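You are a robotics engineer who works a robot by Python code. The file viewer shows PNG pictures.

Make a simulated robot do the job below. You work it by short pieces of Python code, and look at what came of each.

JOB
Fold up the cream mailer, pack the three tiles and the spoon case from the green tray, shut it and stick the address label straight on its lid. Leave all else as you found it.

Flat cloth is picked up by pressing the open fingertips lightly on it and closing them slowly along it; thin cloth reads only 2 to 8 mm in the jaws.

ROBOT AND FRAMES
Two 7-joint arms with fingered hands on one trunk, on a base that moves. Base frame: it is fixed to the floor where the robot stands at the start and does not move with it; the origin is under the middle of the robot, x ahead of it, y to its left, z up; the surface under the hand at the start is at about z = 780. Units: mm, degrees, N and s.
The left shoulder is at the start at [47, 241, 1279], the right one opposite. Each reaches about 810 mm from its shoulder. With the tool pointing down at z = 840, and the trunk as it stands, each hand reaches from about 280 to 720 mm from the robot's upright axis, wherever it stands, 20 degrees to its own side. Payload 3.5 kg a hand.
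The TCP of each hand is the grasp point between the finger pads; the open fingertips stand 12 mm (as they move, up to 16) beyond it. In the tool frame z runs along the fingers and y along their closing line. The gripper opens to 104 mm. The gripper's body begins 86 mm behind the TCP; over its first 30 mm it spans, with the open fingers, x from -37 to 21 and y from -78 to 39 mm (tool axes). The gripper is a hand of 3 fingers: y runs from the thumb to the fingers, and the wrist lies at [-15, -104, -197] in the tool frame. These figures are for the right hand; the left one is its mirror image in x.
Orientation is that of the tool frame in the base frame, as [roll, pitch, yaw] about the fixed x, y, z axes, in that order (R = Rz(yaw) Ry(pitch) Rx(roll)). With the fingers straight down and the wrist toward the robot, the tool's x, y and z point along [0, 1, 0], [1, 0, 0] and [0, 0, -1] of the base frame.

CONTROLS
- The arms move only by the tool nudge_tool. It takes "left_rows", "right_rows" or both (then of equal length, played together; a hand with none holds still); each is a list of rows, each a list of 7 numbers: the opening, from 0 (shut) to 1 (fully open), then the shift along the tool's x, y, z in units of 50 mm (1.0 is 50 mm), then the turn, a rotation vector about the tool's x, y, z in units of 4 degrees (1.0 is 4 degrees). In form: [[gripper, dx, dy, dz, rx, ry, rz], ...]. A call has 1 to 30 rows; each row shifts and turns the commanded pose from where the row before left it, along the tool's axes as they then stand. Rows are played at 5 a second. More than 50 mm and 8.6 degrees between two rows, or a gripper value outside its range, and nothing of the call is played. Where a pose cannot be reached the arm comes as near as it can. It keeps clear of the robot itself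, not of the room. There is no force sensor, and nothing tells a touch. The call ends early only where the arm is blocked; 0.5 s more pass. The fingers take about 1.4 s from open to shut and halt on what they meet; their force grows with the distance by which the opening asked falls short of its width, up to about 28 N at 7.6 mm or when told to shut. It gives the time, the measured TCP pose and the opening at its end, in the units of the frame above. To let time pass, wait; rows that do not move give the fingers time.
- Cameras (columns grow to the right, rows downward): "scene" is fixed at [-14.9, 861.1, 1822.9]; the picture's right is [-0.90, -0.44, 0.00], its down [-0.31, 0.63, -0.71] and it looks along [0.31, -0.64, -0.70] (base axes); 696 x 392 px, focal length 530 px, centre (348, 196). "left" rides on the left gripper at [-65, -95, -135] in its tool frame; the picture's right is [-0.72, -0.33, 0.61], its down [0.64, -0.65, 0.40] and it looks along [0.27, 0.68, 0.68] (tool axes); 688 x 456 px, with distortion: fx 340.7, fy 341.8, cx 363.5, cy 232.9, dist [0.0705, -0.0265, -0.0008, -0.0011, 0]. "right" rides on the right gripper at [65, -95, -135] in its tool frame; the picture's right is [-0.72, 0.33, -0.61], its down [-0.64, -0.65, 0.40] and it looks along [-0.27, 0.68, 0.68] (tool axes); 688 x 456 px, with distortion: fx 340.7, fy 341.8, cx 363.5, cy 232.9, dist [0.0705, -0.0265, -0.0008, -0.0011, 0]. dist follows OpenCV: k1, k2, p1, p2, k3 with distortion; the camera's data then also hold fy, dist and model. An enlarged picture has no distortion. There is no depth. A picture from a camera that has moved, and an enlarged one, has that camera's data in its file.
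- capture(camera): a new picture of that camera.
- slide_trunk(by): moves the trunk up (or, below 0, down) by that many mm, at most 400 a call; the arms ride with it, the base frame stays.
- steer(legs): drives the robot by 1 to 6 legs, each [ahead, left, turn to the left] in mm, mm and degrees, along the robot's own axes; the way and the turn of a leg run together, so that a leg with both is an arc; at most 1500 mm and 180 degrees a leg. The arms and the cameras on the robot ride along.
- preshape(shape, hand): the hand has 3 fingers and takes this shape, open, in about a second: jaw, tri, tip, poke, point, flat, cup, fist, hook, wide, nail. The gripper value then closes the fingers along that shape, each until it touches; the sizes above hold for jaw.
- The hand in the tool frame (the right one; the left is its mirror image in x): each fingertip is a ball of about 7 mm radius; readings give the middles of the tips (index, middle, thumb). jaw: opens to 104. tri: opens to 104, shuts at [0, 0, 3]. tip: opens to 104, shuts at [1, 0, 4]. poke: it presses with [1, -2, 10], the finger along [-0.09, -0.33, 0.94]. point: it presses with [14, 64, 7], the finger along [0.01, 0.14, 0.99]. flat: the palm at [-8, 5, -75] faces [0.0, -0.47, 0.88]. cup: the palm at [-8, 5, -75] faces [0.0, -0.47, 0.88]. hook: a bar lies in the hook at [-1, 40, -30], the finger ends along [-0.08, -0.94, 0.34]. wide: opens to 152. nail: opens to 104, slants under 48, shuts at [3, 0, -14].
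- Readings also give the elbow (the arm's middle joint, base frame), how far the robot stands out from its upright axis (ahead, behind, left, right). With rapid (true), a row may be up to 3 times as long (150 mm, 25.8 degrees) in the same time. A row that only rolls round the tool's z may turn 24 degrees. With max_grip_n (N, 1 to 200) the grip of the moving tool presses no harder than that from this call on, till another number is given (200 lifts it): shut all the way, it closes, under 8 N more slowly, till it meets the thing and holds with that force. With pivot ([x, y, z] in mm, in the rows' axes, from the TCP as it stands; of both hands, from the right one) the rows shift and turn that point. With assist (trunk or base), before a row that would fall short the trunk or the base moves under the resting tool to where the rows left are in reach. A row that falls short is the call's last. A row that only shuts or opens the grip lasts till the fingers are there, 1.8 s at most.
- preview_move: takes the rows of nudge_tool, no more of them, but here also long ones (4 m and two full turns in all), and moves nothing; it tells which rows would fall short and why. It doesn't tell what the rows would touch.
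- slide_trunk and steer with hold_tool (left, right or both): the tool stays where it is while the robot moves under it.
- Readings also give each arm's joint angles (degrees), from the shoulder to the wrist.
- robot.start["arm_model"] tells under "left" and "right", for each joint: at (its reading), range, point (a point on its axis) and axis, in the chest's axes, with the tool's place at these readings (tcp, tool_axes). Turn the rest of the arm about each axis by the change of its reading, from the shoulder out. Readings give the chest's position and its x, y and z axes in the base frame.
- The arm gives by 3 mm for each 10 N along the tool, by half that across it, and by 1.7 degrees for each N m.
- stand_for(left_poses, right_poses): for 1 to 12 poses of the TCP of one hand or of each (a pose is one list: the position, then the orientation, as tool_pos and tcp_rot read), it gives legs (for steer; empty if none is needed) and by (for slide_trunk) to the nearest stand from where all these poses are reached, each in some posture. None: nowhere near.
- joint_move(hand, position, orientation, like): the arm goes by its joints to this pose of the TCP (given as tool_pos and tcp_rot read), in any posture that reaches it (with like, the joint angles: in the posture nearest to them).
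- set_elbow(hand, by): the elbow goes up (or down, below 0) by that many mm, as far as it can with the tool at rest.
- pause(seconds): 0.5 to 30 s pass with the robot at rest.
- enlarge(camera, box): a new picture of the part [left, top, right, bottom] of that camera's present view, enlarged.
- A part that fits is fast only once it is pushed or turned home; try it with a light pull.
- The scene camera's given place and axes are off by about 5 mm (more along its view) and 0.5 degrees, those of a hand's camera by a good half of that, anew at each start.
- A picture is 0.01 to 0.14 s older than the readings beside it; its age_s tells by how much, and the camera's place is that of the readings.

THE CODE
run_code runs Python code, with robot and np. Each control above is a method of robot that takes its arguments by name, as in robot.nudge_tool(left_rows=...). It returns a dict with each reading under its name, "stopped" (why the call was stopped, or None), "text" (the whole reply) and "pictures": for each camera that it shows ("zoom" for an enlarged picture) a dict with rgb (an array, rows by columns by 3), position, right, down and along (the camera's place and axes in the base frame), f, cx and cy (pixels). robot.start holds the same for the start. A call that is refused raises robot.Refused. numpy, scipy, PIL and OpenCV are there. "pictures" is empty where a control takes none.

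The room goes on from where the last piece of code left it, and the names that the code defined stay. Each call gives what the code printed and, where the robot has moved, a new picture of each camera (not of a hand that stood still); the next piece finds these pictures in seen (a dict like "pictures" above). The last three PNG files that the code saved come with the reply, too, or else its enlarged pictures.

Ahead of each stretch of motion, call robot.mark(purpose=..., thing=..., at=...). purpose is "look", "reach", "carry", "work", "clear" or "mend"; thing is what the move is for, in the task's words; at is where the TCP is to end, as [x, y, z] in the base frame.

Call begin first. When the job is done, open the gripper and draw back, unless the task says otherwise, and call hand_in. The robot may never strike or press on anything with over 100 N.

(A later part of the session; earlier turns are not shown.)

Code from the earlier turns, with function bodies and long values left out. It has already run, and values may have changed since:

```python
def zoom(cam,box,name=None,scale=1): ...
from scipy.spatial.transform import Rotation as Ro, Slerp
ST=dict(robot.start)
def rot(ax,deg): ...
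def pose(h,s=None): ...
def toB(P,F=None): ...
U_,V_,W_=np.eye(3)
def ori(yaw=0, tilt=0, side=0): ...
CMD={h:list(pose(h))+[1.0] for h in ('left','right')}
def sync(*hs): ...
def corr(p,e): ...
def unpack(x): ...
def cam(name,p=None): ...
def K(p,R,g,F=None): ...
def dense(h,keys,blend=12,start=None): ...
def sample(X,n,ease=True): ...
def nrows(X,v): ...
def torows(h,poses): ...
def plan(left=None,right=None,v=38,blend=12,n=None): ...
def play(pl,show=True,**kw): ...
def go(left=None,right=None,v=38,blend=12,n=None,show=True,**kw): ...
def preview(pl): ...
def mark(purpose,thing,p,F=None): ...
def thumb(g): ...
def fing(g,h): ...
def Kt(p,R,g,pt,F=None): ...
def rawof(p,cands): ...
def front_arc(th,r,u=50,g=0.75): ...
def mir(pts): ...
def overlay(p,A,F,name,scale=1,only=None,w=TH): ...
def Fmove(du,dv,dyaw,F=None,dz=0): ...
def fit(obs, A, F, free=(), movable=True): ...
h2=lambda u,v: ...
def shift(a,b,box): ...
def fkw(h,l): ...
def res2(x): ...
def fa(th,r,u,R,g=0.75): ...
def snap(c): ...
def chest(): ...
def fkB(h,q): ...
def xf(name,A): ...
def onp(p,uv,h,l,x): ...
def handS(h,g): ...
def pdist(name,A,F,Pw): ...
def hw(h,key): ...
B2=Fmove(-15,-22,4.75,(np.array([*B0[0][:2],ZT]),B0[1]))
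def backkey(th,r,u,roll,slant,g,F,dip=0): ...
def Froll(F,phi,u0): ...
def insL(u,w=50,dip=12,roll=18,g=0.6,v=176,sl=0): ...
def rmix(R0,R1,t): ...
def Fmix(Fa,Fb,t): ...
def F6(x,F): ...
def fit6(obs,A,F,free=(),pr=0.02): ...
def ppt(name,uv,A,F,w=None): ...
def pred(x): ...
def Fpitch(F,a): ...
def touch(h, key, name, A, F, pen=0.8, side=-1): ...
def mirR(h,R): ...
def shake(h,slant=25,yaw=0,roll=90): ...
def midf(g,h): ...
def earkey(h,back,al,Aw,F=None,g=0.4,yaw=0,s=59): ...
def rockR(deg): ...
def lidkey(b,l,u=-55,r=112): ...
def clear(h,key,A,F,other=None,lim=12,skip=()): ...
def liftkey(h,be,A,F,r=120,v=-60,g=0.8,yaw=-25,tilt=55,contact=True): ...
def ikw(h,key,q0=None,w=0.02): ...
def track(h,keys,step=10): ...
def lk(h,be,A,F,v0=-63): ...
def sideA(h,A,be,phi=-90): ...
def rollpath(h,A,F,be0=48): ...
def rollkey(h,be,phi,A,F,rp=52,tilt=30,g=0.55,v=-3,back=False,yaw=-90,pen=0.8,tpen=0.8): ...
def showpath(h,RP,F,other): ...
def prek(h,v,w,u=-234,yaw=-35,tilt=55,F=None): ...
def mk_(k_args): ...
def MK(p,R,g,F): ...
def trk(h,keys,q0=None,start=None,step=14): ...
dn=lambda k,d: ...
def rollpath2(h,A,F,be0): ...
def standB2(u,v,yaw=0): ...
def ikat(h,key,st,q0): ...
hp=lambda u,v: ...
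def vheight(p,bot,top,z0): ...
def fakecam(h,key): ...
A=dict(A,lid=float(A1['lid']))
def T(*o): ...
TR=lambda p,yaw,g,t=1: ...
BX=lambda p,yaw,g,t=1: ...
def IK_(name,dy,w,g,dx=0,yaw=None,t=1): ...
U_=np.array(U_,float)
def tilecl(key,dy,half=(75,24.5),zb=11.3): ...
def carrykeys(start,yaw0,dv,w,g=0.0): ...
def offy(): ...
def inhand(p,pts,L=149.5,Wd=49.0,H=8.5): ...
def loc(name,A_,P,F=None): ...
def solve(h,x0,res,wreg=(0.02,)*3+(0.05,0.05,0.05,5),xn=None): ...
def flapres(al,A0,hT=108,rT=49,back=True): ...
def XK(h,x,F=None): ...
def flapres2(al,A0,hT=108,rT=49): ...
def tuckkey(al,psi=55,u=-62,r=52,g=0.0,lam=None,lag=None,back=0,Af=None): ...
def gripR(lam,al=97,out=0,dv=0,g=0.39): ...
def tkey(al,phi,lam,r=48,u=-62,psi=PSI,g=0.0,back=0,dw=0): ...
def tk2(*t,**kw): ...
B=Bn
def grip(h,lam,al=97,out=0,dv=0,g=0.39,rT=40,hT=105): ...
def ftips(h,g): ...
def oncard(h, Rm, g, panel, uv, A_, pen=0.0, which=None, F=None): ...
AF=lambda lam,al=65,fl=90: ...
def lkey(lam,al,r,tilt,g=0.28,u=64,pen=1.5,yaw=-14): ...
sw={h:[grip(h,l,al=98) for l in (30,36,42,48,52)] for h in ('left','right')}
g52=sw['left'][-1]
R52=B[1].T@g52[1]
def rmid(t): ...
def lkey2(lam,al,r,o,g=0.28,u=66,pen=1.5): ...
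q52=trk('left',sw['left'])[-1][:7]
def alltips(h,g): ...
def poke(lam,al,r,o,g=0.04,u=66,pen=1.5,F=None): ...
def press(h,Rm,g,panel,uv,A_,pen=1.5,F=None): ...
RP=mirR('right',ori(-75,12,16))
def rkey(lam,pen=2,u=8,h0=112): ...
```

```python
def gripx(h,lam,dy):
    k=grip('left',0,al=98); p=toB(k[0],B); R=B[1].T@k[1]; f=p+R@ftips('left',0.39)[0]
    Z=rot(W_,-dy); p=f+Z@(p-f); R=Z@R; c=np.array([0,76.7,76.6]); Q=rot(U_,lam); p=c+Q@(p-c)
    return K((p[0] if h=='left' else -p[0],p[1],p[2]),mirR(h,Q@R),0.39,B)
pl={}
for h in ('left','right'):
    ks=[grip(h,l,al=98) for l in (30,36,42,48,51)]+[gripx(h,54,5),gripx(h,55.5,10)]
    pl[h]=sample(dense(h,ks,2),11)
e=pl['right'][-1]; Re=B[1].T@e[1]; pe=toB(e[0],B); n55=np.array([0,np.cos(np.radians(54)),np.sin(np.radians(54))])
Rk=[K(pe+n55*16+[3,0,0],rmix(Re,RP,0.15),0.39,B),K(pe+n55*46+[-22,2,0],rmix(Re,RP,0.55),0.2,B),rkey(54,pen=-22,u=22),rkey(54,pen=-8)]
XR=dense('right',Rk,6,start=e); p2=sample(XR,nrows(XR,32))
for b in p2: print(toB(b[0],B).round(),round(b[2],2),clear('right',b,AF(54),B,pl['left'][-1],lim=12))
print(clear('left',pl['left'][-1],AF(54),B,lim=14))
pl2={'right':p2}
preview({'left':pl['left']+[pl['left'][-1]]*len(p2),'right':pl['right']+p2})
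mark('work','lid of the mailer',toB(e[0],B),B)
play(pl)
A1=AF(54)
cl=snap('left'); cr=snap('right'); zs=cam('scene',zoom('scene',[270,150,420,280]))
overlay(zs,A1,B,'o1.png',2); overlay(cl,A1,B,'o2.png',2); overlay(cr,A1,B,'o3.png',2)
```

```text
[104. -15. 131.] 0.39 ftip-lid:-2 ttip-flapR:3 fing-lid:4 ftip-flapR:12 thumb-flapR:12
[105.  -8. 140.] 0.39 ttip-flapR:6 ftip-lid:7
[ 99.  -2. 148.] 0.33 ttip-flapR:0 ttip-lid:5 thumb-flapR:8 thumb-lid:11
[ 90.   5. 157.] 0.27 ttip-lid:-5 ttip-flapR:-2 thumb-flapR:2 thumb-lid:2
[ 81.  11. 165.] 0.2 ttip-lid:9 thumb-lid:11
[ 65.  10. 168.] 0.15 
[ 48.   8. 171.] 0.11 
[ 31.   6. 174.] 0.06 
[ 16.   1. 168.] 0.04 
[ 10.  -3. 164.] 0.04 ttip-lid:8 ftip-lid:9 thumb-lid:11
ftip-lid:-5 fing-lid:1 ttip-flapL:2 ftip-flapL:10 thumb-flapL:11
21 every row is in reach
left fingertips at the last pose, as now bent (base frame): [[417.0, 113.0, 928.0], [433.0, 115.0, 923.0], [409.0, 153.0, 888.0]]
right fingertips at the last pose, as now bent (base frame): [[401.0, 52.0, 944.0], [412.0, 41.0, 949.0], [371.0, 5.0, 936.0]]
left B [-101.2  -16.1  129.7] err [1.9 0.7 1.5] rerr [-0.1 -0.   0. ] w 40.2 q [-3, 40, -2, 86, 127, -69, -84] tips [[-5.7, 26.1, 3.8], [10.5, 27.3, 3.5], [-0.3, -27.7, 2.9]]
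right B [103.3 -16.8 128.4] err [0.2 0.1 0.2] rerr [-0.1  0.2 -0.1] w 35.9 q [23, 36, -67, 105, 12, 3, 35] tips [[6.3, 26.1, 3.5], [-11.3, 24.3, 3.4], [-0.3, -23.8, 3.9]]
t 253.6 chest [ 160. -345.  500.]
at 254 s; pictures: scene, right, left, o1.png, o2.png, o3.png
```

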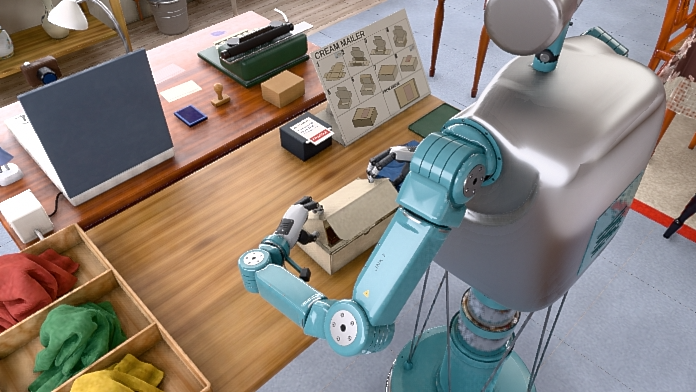

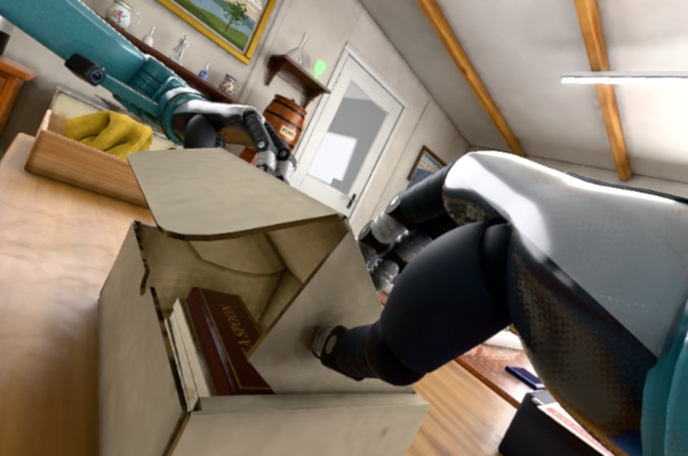

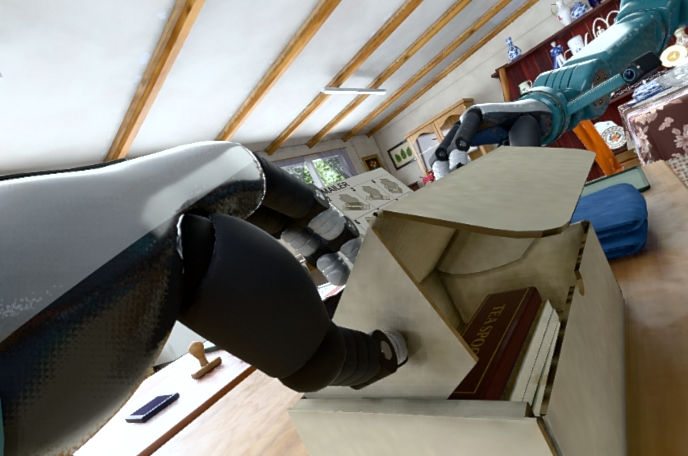

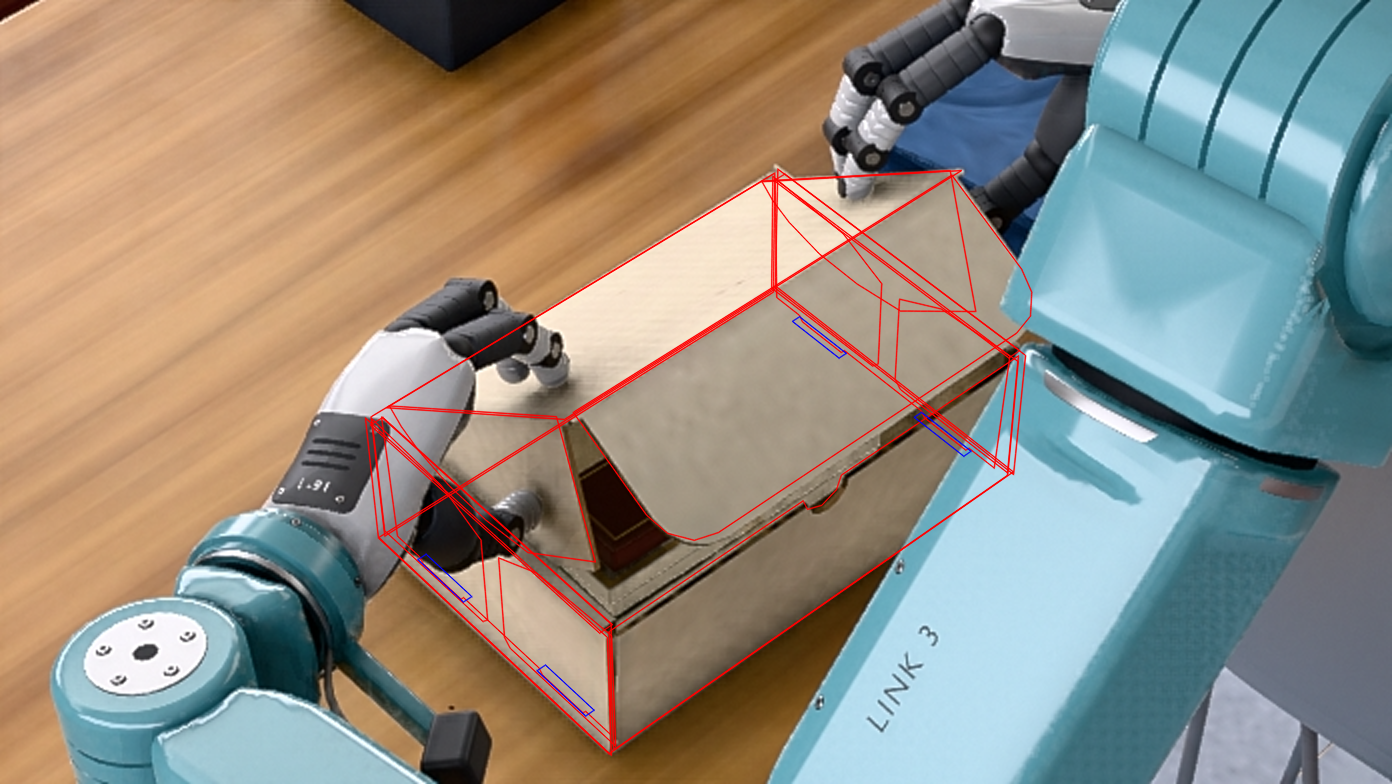

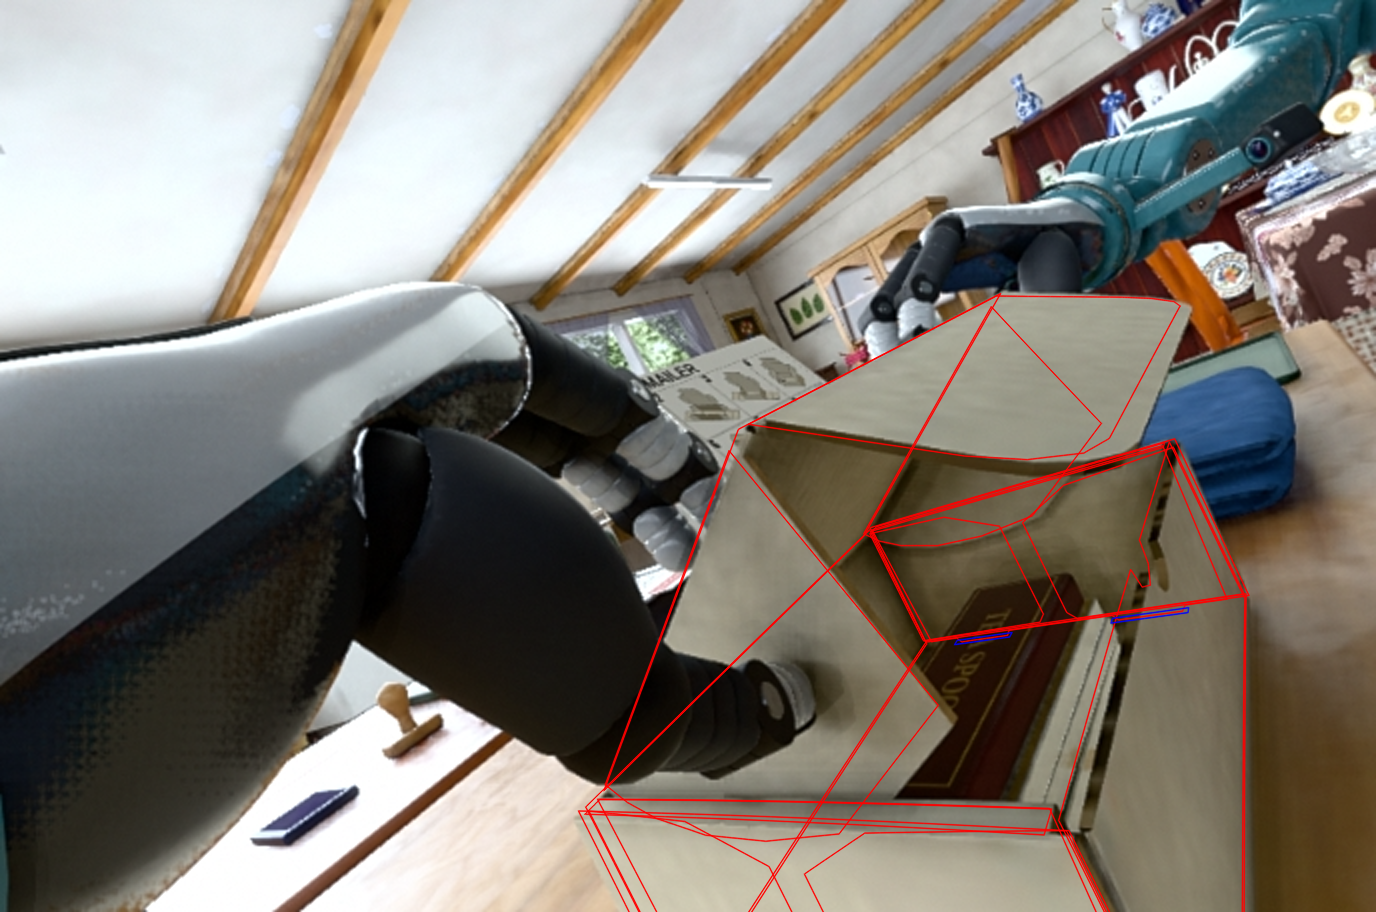

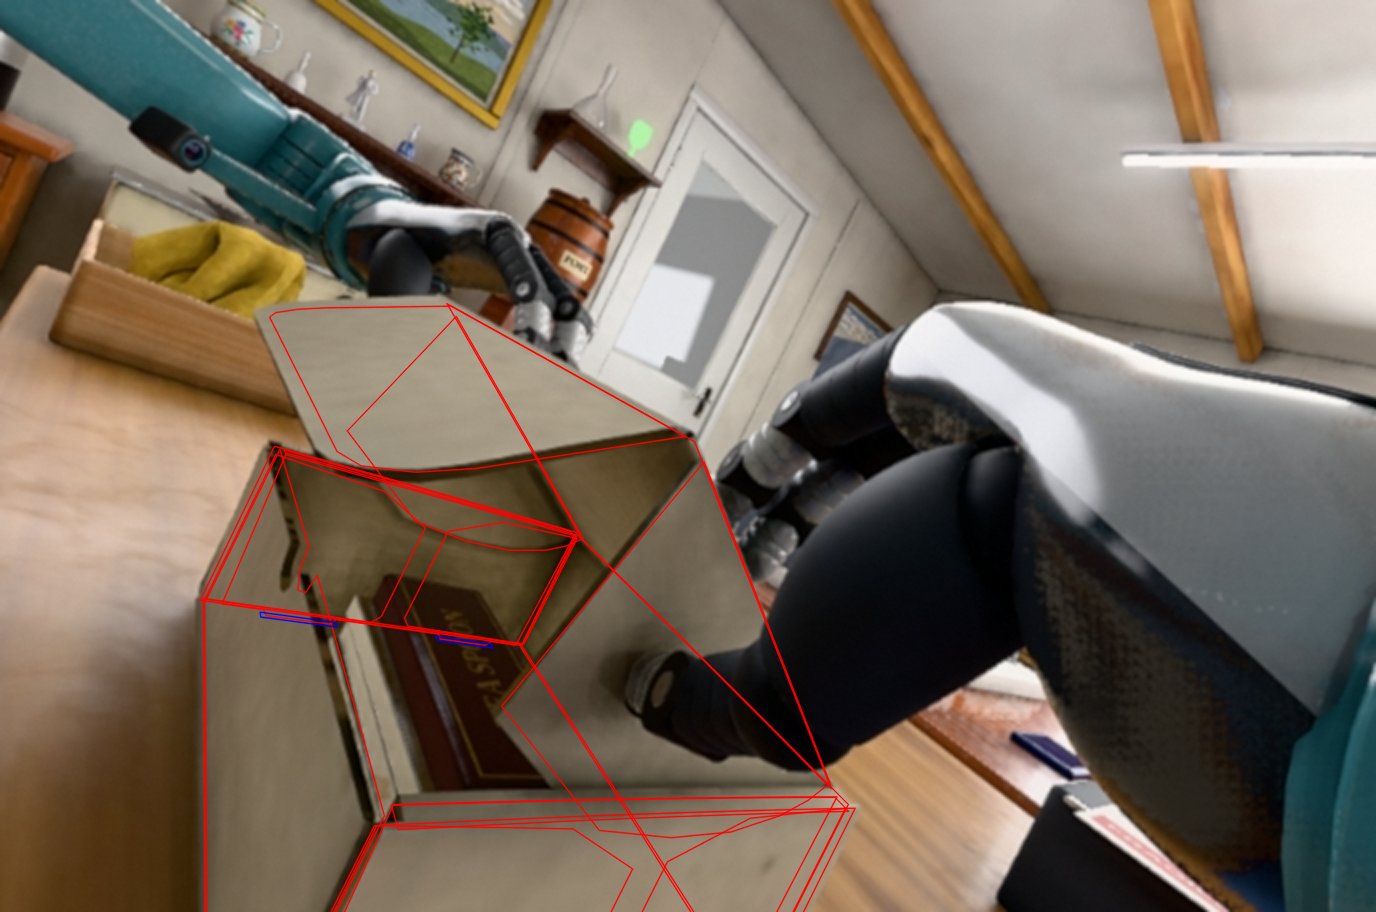

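```python
obs=[(cl,'lid',(-104.6,300.4),h2(748,428)),(cr,'lid',(104.6,300.4),h2(692,438)),(zs,'lid',(-104.6,300.4),h2(568,421)),(zs,'lid',(104.6,300.4),h2(960,174)),
     (cl,'flapL',(-169.8,270.8),h2(957,719)),(cr,'flapR',(169.8,270.8),h2(497,712)),(zs,'flapL',(-169.8,270.8),h2(597,572)),
     (cl,'front',(-112.8,-151.45),h2(1070,825)),(cr,'front',(112.8,-151.45),h2(384,820)),(zs,'front',(-112.8,-151.45),h2(614,628)),(cl,'front',(112.8,-151.45),h2(1170,445)),(cr,'front',(-112.8,-151.45),h2(275,446)),
     (cl,'tuck',(79.7,368.4),h2(1188,312)),(cr,'tuck',(-79.7,368.4),h2(257,320))]
A2,Bn=fit(obs,AF(54),B,('lid','tuck','flapL','flapR','front'))
e=tuple(CMD['right']); 
Rk=[K(pe+n55*16+[6,0,0],rmix(Re,RP,0.18),0.39,B),K(pe+n55*44+[6,2,0],rmix(Re,RP,0.55),0.33,B),K(pe+n55*52+[-30,2,0],rmix(Re,RP,0.85),0.14,B),rkey(54.5,pen=-20,u=20),rkey(54.5,pen=-6)]
XR=dense('right',Rk,5,start=e); p2=sample(XR,nrows(XR,32))
for b in p2: print(toB(b[0],B).round(),round(b[2],2),clear('right',b,AF(54.5),B,CMD['left'],lim=12))
```

```text
shift [-0.6 -2.4  0.5] {'lid': np.float64(54.3), 'tuck': np.float64(66.5), 'flapL': np.float64(87.7), 'flapR': np.float64(88.2), 'front': np.float64(91.3)} res mm [0.9 1.5 2.2 1.5 1.9 0.2 0.7 1.1 1.1 2.4 1.9 0.9 1.2 0.7]
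[104. -15. 131.] 0.39 ftip-lid:-2 ttip-flapR:3 fing-lid:5 ftip-flapR:12
[107. -10. 137.] 0.39 ftip-lid:5 ttip-flapR:8 fing-lid:12
[109.  -4. 146.] 0.38 ttip-flapR:11
[109.   3. 154.] 0.36 
[109.   9. 162.] 0.34 
[ 98.  13. 166.] 0.27 
[ 82.  15. 169.] 0.19 
[ 61.  13. 171.] 0.12 
[ 33.   6. 172.] 0.06 
[ 15.  -1. 166.] 0.04 ttip-lid:11
[ 10.  -4. 162.] 0.04 ttip-lid:6 ftip-lid:7 thumb-lid:9 fing-lid:12
at 254 s; pictures: none, as the robot has not moved
```

```python
B=Bn; A['front']=91
AF=lambda lam,al=66.5,fl=88:dict(A,lid=lam,tuck=al,flapL=fl,flapR=fl)
Rk=Rk[:3]+[rkey(54.3,pen=-20,u=18,h0=112),rkey(54.3,pen=-3,u=4)]
XR=dense('right',Rk,5); p2=sample(XR,nrows(XR,32))+[rkey(54.3,pen=3,u=4)]
eL=tuple(CMD['left']); RL=B[1].T@eL[1]; pl_=toB(eL[0],B)
O0,O1,O2=(-32,38,0),(-32,52,0),(-32,56,0)
lpre=lkey2(54.3,66.5,49,O0,pen=-14,u=-4)
Lk=[K(pl_+n55*10+[-12,0,0],RL,0.39,B),K((-135,-25,165),rmix(RL,ori(*O0),0.15),0.36,B),K((-105,-85,186),rmix(RL,ori(*O0),0.5),0.28,B),K((-35,-115,172),rmix(RL,ori(*O0),0.85),0.28,B),lpre]
XL=dense('left',Lk,7); p3=sample(XL,nrows(XL,30))
for a in p3: print(toB(a[0],B).round(),round(a[2],2),clear('left',a,AF(54.3),B,p2[-1],lim=14))
PL={'right':p2+[p2[-1]]*len(p3),'left':[eL]*len(p2)+p3}
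preview(PL)
```

```text
[-108.  -11.  132.] 0.39 ftip-lid:1 ttip-flapL:5 fing-lid:8 ftip-flapL:12
[-120.  -13.  144.] 0.38 ftip-lid:10 ftip-flapL:13
[-132.  -25.  163.] 0.36 
[-124.  -46.  172.] 0.33 ftip-lid:13
[-113.  -69.  180.] 0.3 
[-98. -88. 184.] 0.28 
[-74. -98. 180.] 0.28 
[ -49. -109.  175.] 0.28 
[ -26. -116.  166.] 0.28 
[ -10. -119.  154.] 0.28 
[  -5. -119.  150.] 0.28 
23 every row is in reach
left fingertips at the last pose, as now bent (base frame): [[292.0, 61.0, 945.0], [305.0, 72.0, 946.0], [271.0, 100.0, 912.0]]
right fingertips at the last pose, as now bent (base frame): [[393.0, 59.0, 935.0], [404.0, 47.0, 940.0], [367.0, 15.0, 926.0]]
at 254 s; pictures: scene
```

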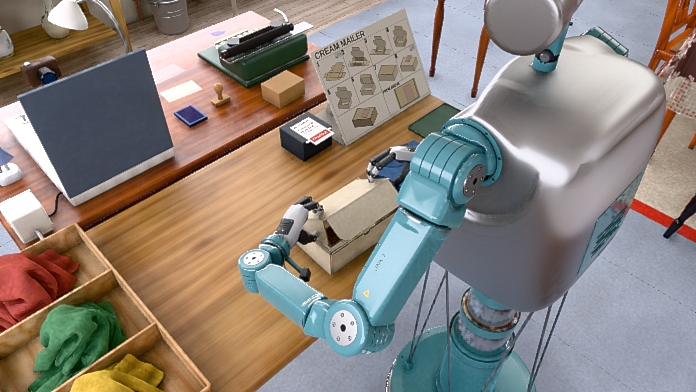

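```python
mark('reach','lid of the mailer',toB(p2[-1][0],B),B)
play({'right':p2},False)
mark('reach','tuck flap of the lid',toB(p3[-1][0],B),B)
play({'left':p3})
A1=AF(54.3)
cl=snap('left'); cr=snap('right'); zs=cam('scene',zoom('scene',[270,140,420,280]))
overlay(zs,A1,B,'o1.png',2); overlay(cl,A1,B,'o2.png',2); overlay(cr,A1,B,'o3.png',2)
```

```text
left B [  -4.  -116.8  152.2] err [1.  2.7 1.7] rerr [ 0.2 -0.   0.2] w 29.8 q [-50, 28, -4, 138, 77, -12, -67] tips [[-5.9, 21.2, 3.8], [10.8, 21.7, 3.2], [0.4, -22.7, 2.8]]
right B [  6.7 -10.  153.8] err [ 0.2 -0.5 -0.8] rerr [-0.   0.  -0.1] w 3.6 q [57, 10, -89, 107, 17, -56, 29] tips [[5.7, 8.9, 3.8], [-10.8, 9.0, 4.7], [-0.1, -11.1, 3.8]]
t 259.7 chest [ 158. -343.  500.]
at 260 s; pictures: scene, right, left, o1.png, o2.png, o3.png
```

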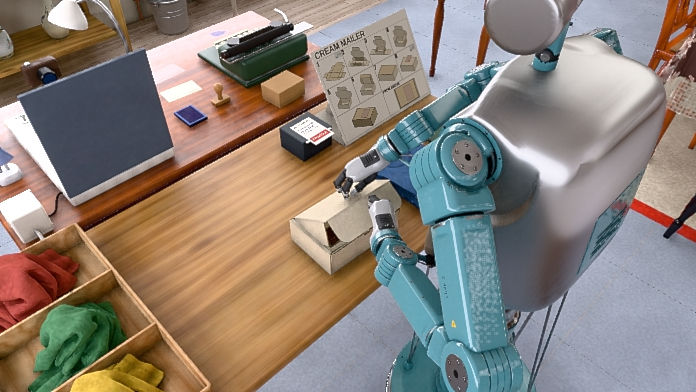

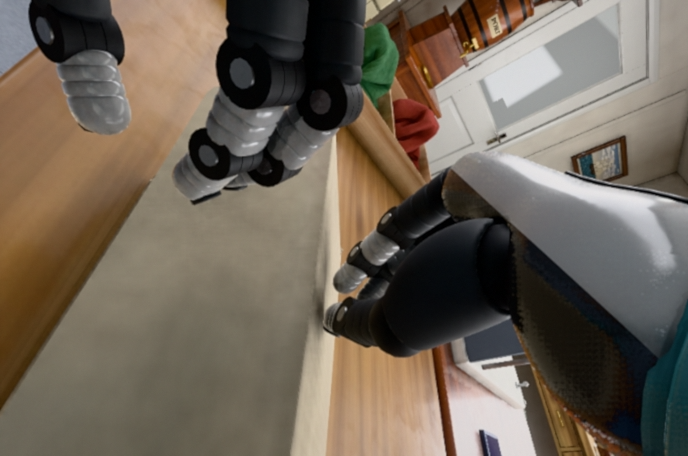

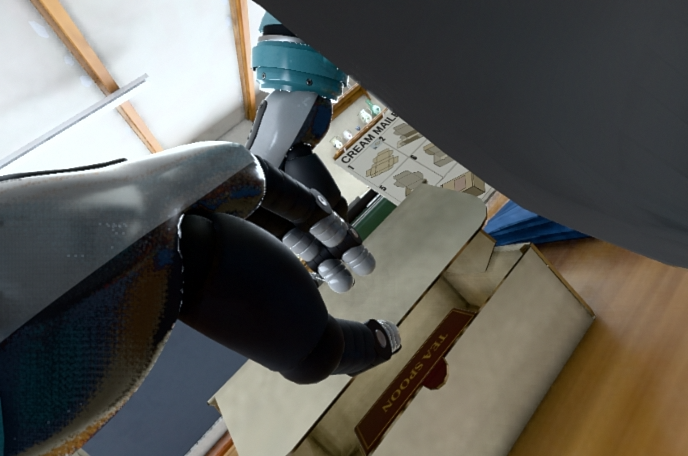

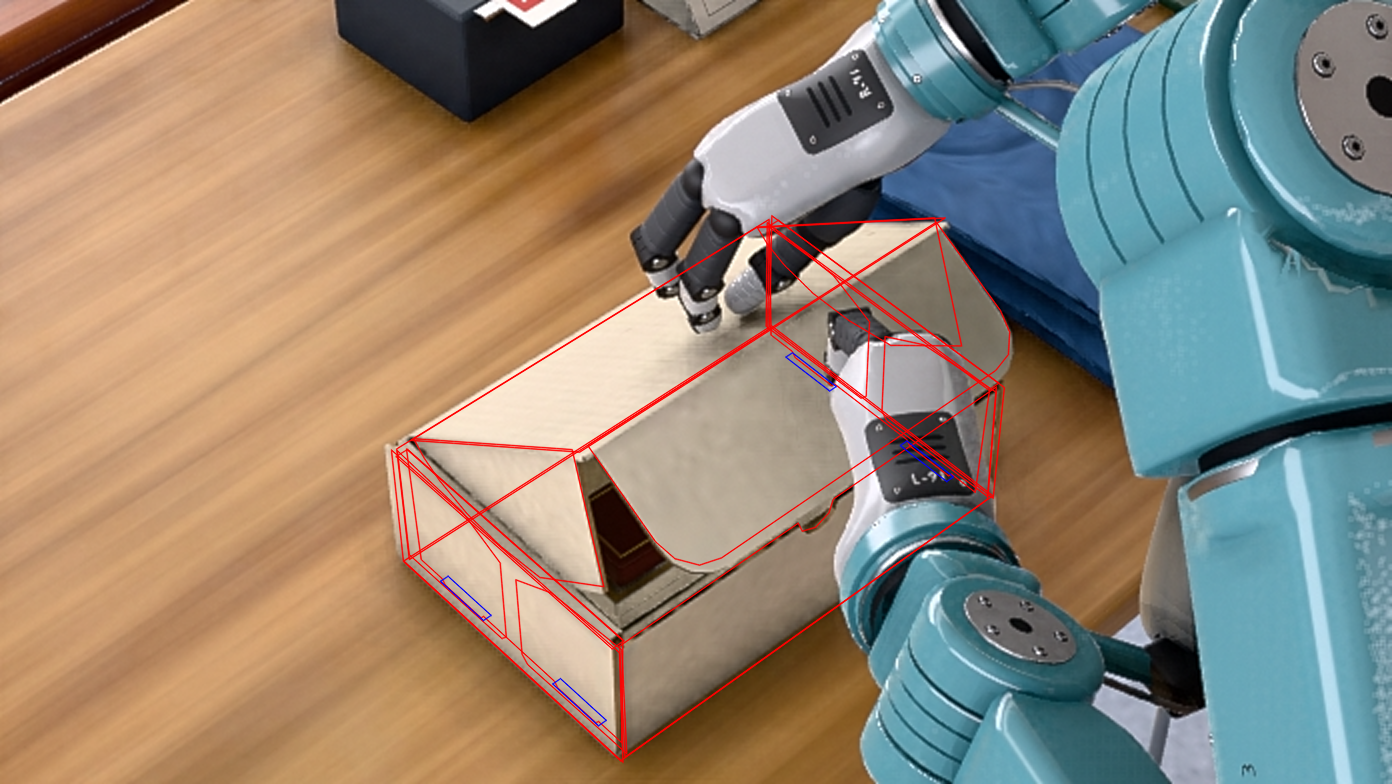

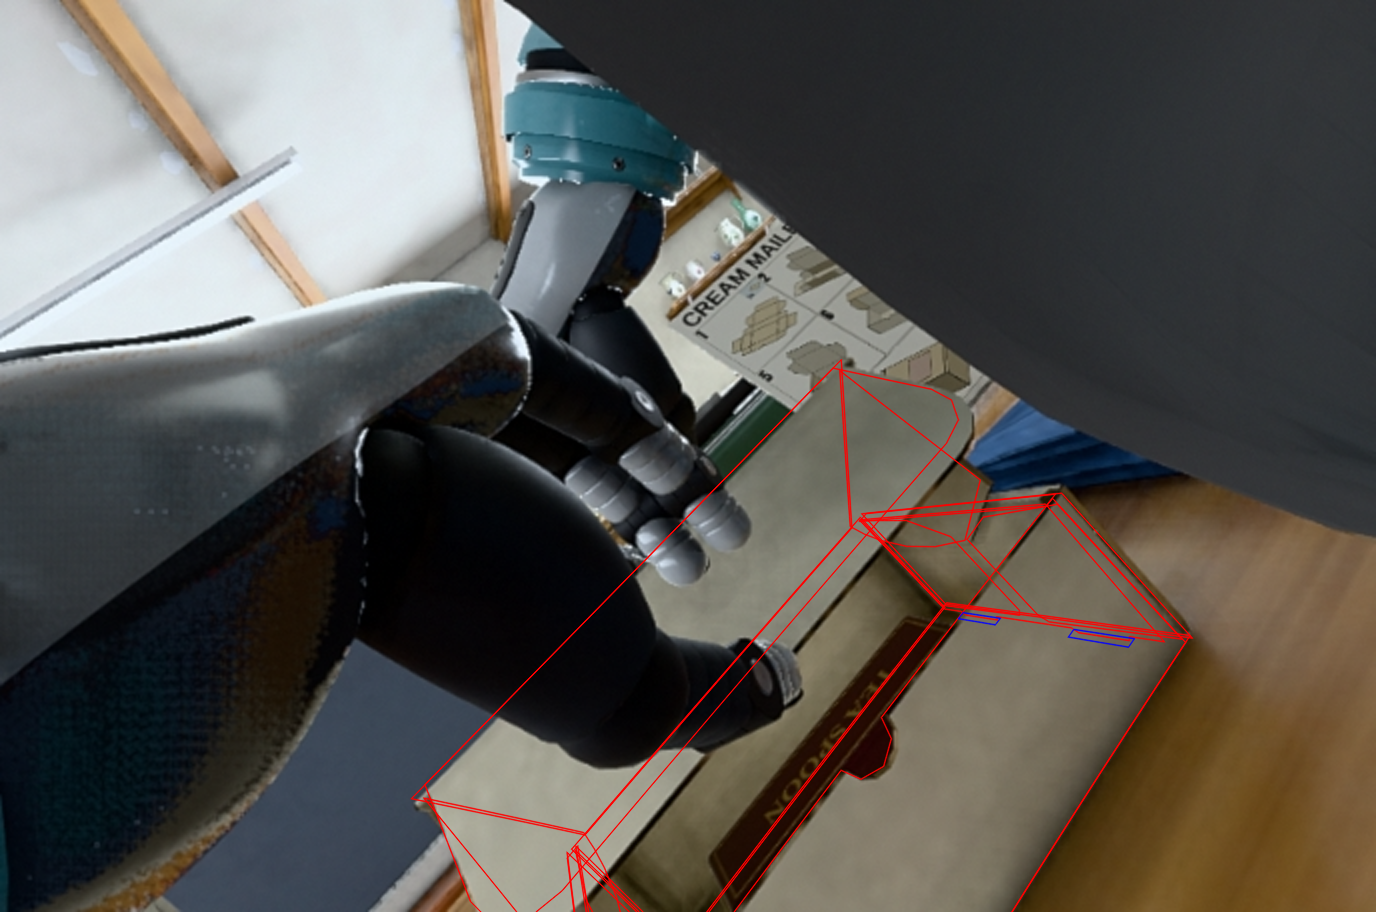

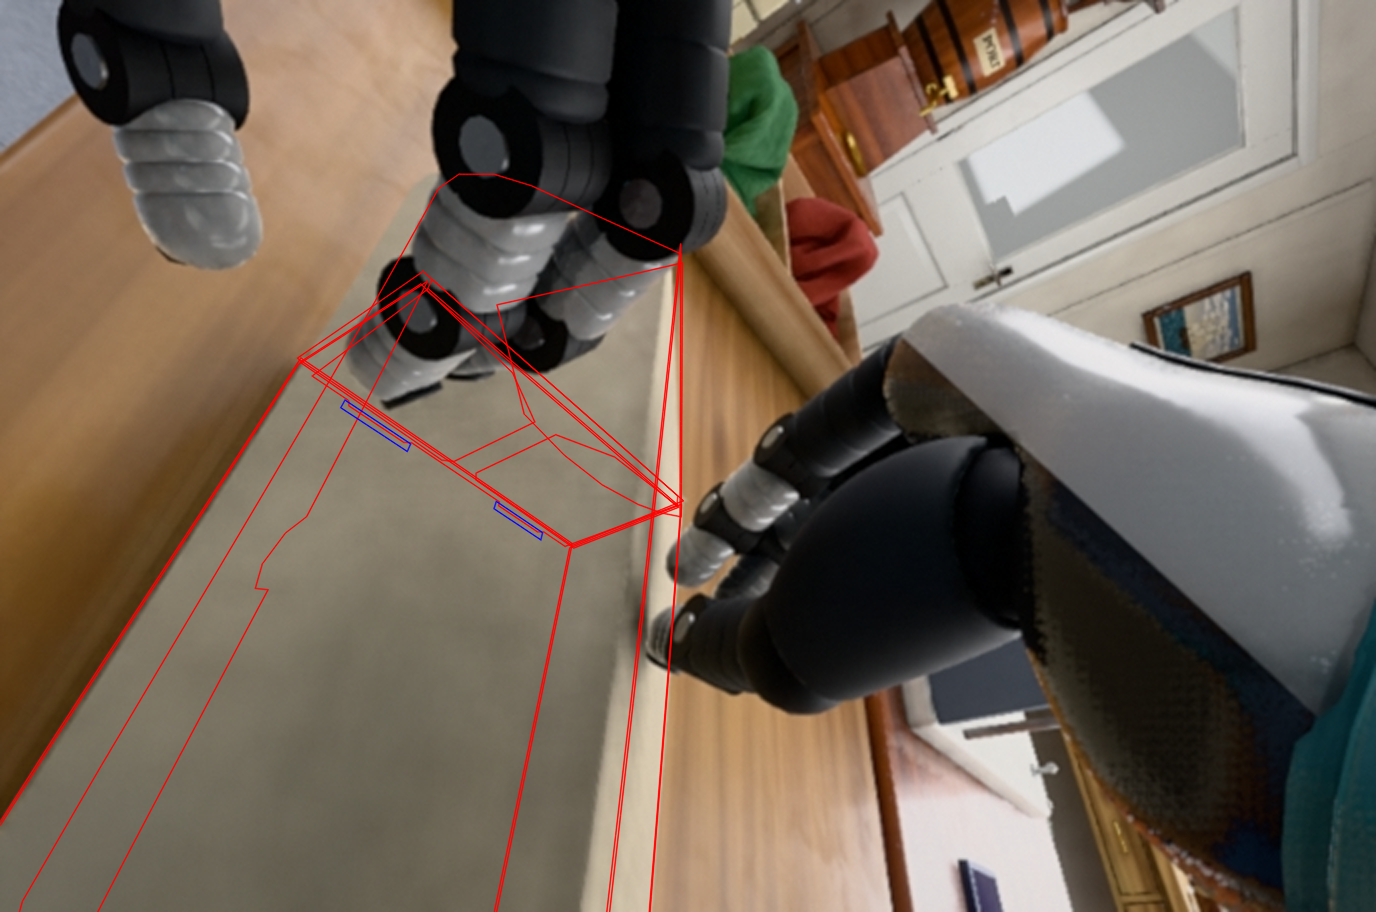

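```python
Lk=[lkey2(55.5,66.5,49,O0,u=-4,pen=1),lkey2(55.5,80,47,(-32,43,0),u=-4,pen=2),lkey2(55.5,95,44,(-32,48,0),u=-4,pen=3.5),lkey2(55.5,110,41,O1,u=-4,pen=4.5)]
for k in Lk: print(toB(k[0],B).round(1))
pL=sample(dense('left',Lk,3),8)
preview({'left':pL})
mark('work','tuck flap of the lid',toB(pL[-1][0],B),B)
play({'left':pL})
A1=AF(55.5,110)
cl=snap('left'); cr=snap('right'); zs=cam('scene',zoom('scene',[280,160,410,280]))
overlay(zs,A1,B,'o1.png',2); overlay(cl,A1,B,'o2.png',2); overlay(cr,A1,B,'o3.png',2)
```

```text
[  -5.  -113.4  134. ]
[  -4.5 -104.9  122.7]
[ -3.9 -92.6 114. ]
[ -3.4 -80.  109.6]
8 every row is in reach
left fingertips at the last pose, as now bent (base frame): [[323.0, 52.0, 905.0], [337.0, 61.0, 906.0], [312.0, 77.0, 872.0]]
left B [ -3.5 -80.6 109.1] err [-0.  -0.6 -0.5] rerr [0.3 0.1 0.3] w 29.3 q [-38, 10, 2, 115, 124, -36, -121] tips [[-5.9, 21.2, 3.8], [10.0, 19.6, 3.3], [0.4, -22.7, 2.8]]
right B [  6.7  -9.6 154.2] err [ 0.3 -0.1 -0.4] rerr [ 0.  -0.1 -0.1] w 4.9 q [57, 10, -89, 107, 17, -56, 29] tips [[5.7, 8.9, 3.8], [-10.8, 9.0, 4.7], [-1.1, -9.0, 2.8]]
t 261.8 chest [ 158. -343.  500.]
at 262 s; pictures: scene, left, o1.png, o2.png, o3.png
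```

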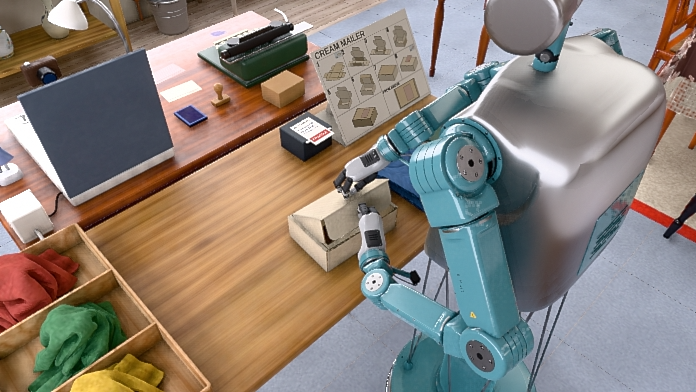

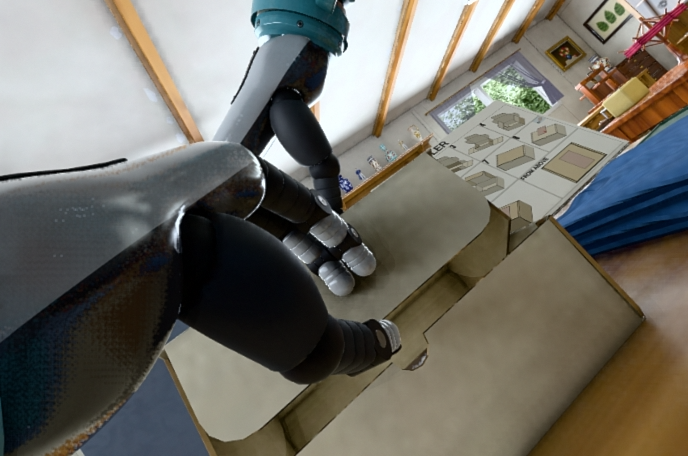

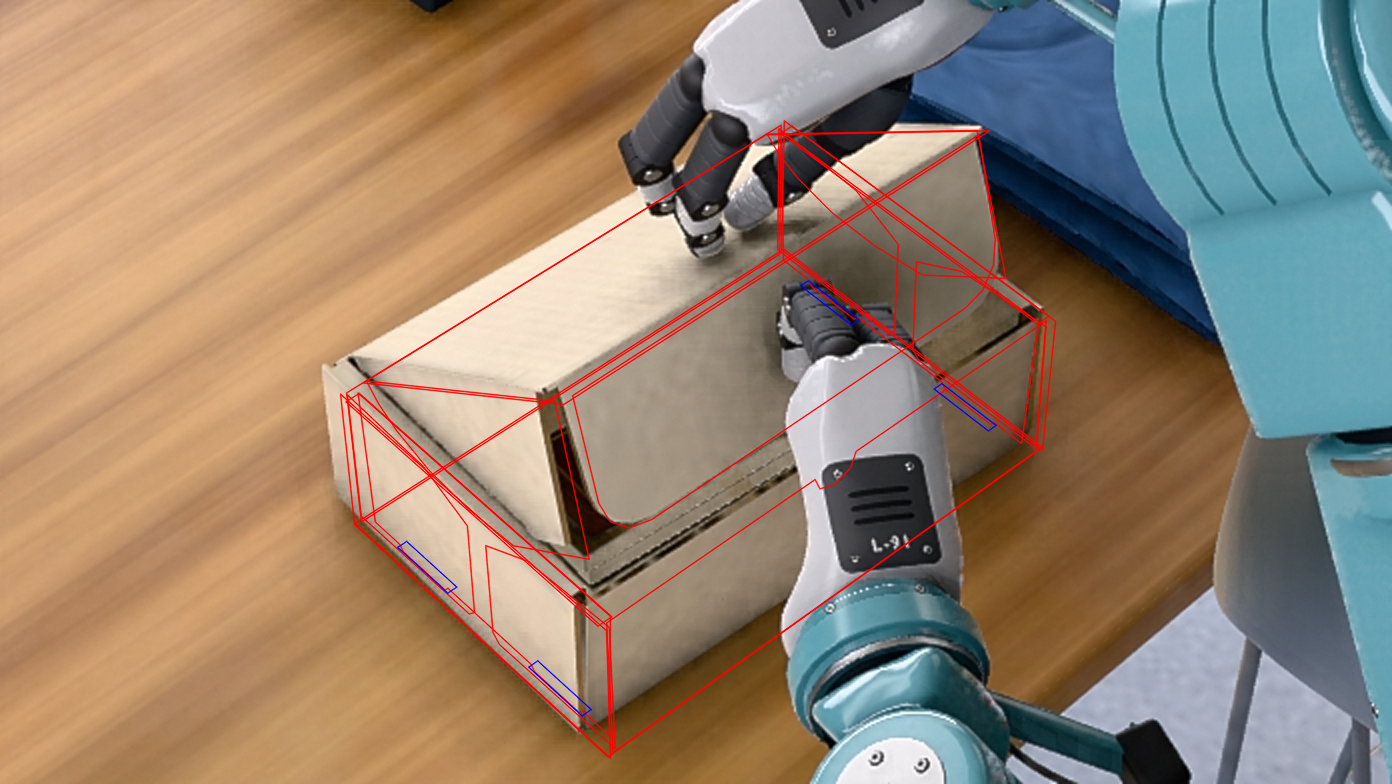

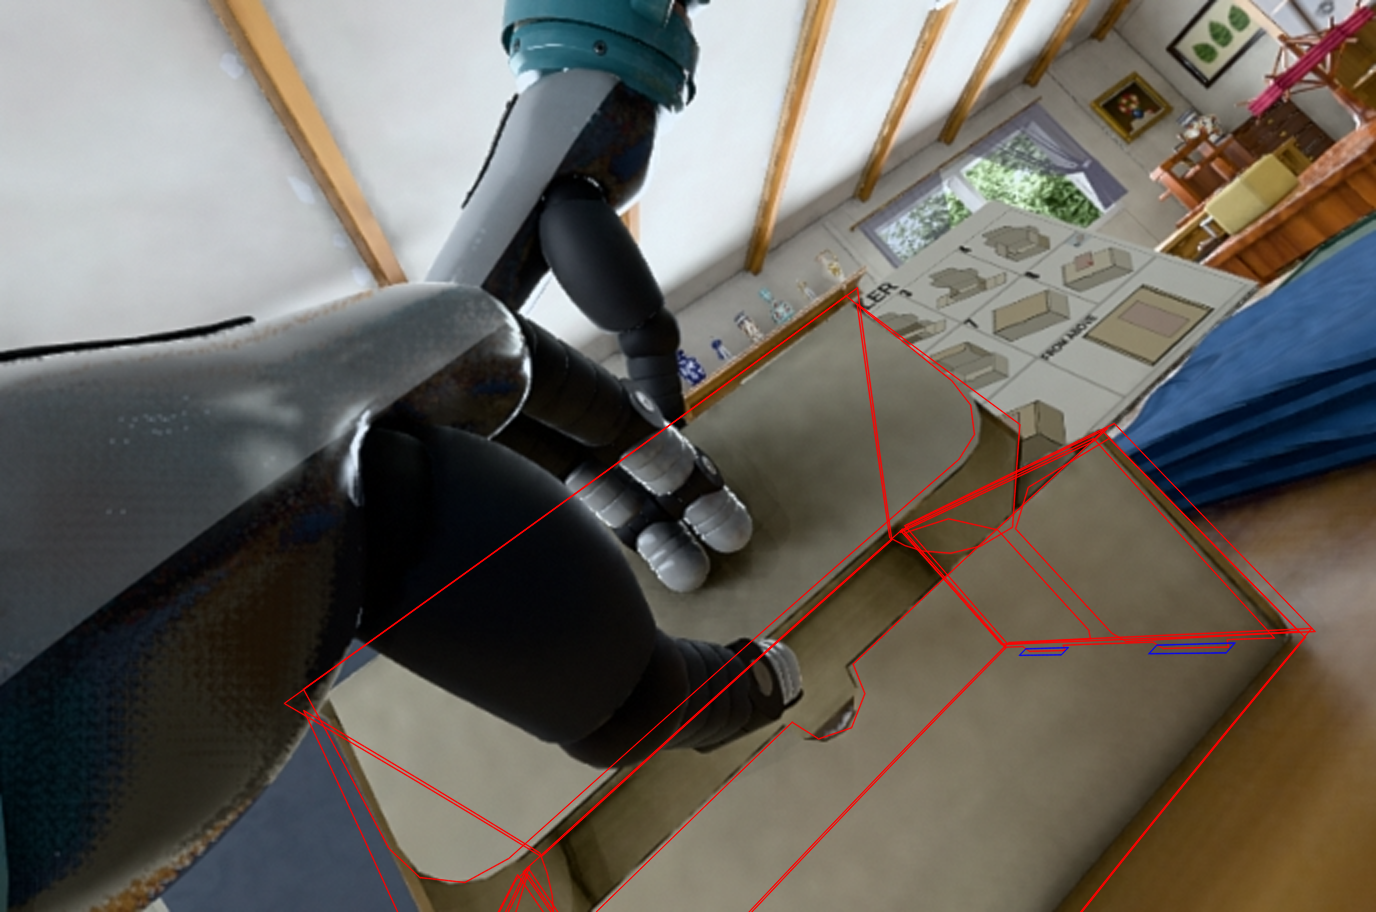

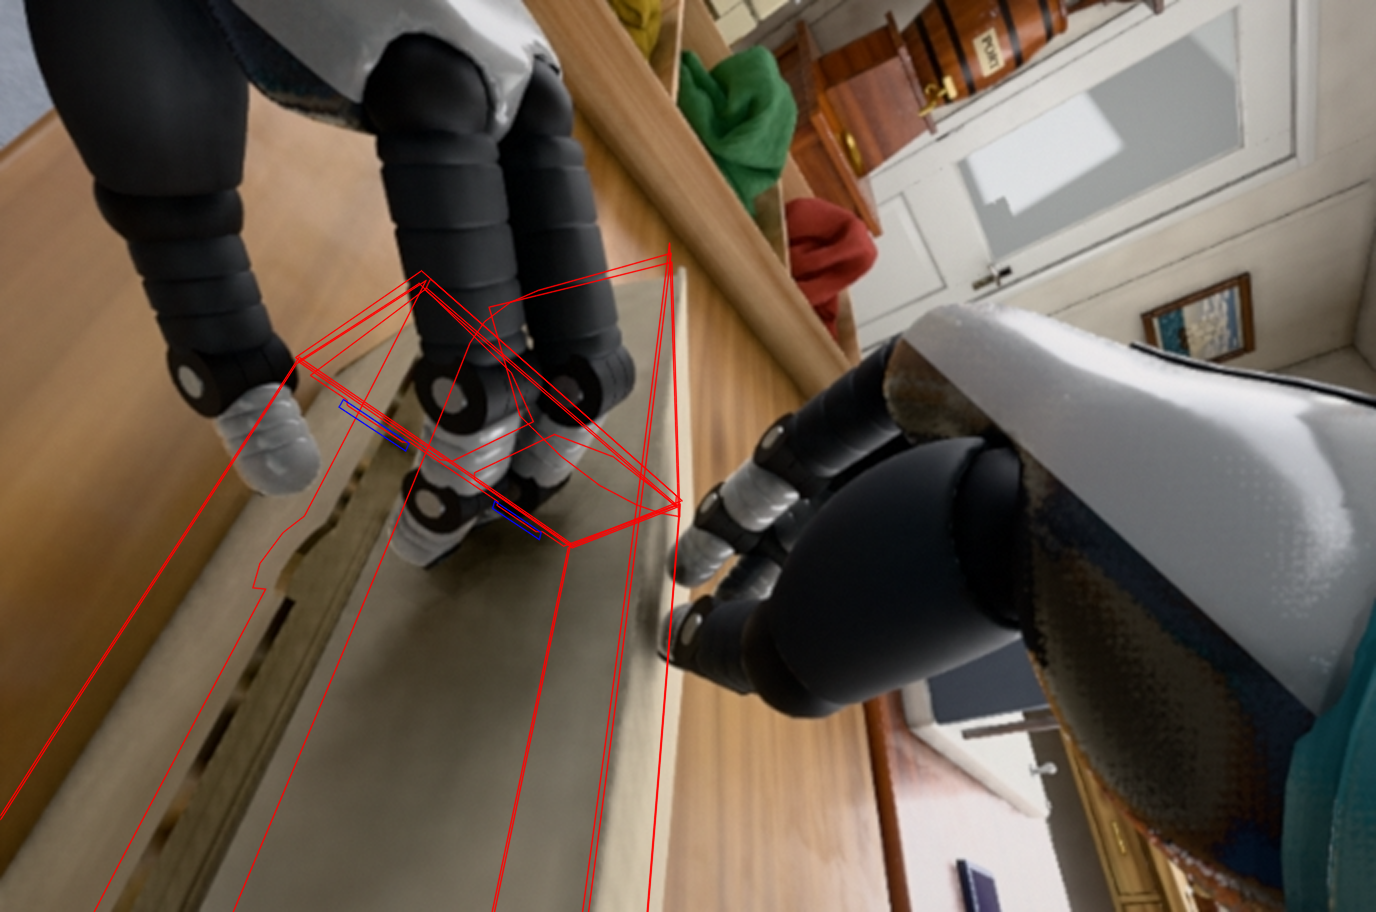

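```python
obs=[(zs,'lid',(-104.6,300.4),h2(548,392)),(zs,'lid',(104.6,300.4),h2(981,129)),(zs,'flapL',(-169.8,270.8),h2(568,548)),(zs,'front',(-112.8,-151.45),h2(585,595)),(zs,'front',(112.8,-151.45),h2(1032,310)),
     (zs,'lid',(-104.6,151),h2(352,362)),(zs,'tuck',(-79.7,368.4),h2(645,521),0),
     (cl,'front',(112.8,-151.45),h2(1100,437),0),(cl,'front',(10.5,-151.45),h2(848,664),0),(cl,'front',(-10.5,-151.45),h2(790,723),0),(cl,'front',(112.8,-76.7),h2(1284,642),0),
     (cl,'tuck',(-79.7,368.4),h2(515,855),0),(cl,'tuck',(99.8,348),h2(975,400),0),(cl,'tuck',(99.8,300.4),h2(850,300),0),(cl,'flapR',(169.8,270.8),h2(1018,425)),
     (cr,'lid',(-104.6,300.4),h2(682,268),0),(cr,'front',(10.5,-151.45),h2(292,601)),(cr,'front',(-10.5,-151.45),h2(338,518))]
A2,Bn=fit(obs,AF(56,100),B,('lid','tuck','front'))
overlay(zs,A2,Bn,'o1.png',2); overlay(cl,A2,Bn,'o2.png',2,w=0); overlay(cr,A2,Bn,'o3.png',2,w=0)
print('tuck tip outer',toB(ppt('tuck',(0,368.4),A2,Bn,0),Bn).round(1),'wall inner top',toB(ppt('front',(20,-151.45),A2,Bn),Bn).round(1))
for h,pn,o in (('left','tuck',300.4),('right','lid',151)):
    P,R=pose(h); tips=P+np.array(ST[h+'_fingertips'])@R.T; print(h,(loc(pn,A2,tips,Bn)-[0,o,0]).round(1).tolist())
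print(toB(Bn[0],B2).round(1), np.degrees(np.arctan2(*(B2[1].T@Bn[1])[[1,0],0])))
```

```text
shift [ 1.8  9.4 -1.4] {'lid': np.float64(57.3), 'tuck': np.float64(106.7), 'front': np.float64(89.8)} res mm [1.7 1.3 0.5 3.7 1.9 0.3 1.4 1.5 0.4 1.1 3.3 2.3 7.7 1.2 5.5 1.6 1.7 4.3]
tuck tip outer [ -0.  -69.1  94.1] wall inner top [ 20.  -76.2  77.1]
left [[10.2, 42.7, -18.1], [-4.2, 41.6, -11.3], [-9.3, 81.3, -28.2]]
right [[-5.1, 122.9, -5.8], [-0.6, 112.0, -17.3], [14.0, 120.9, -6.0]]
[120.   83.6   0. ] -3.9803558840914044
at 262 s; pictures: o1.png, o2.png, o3.png
```

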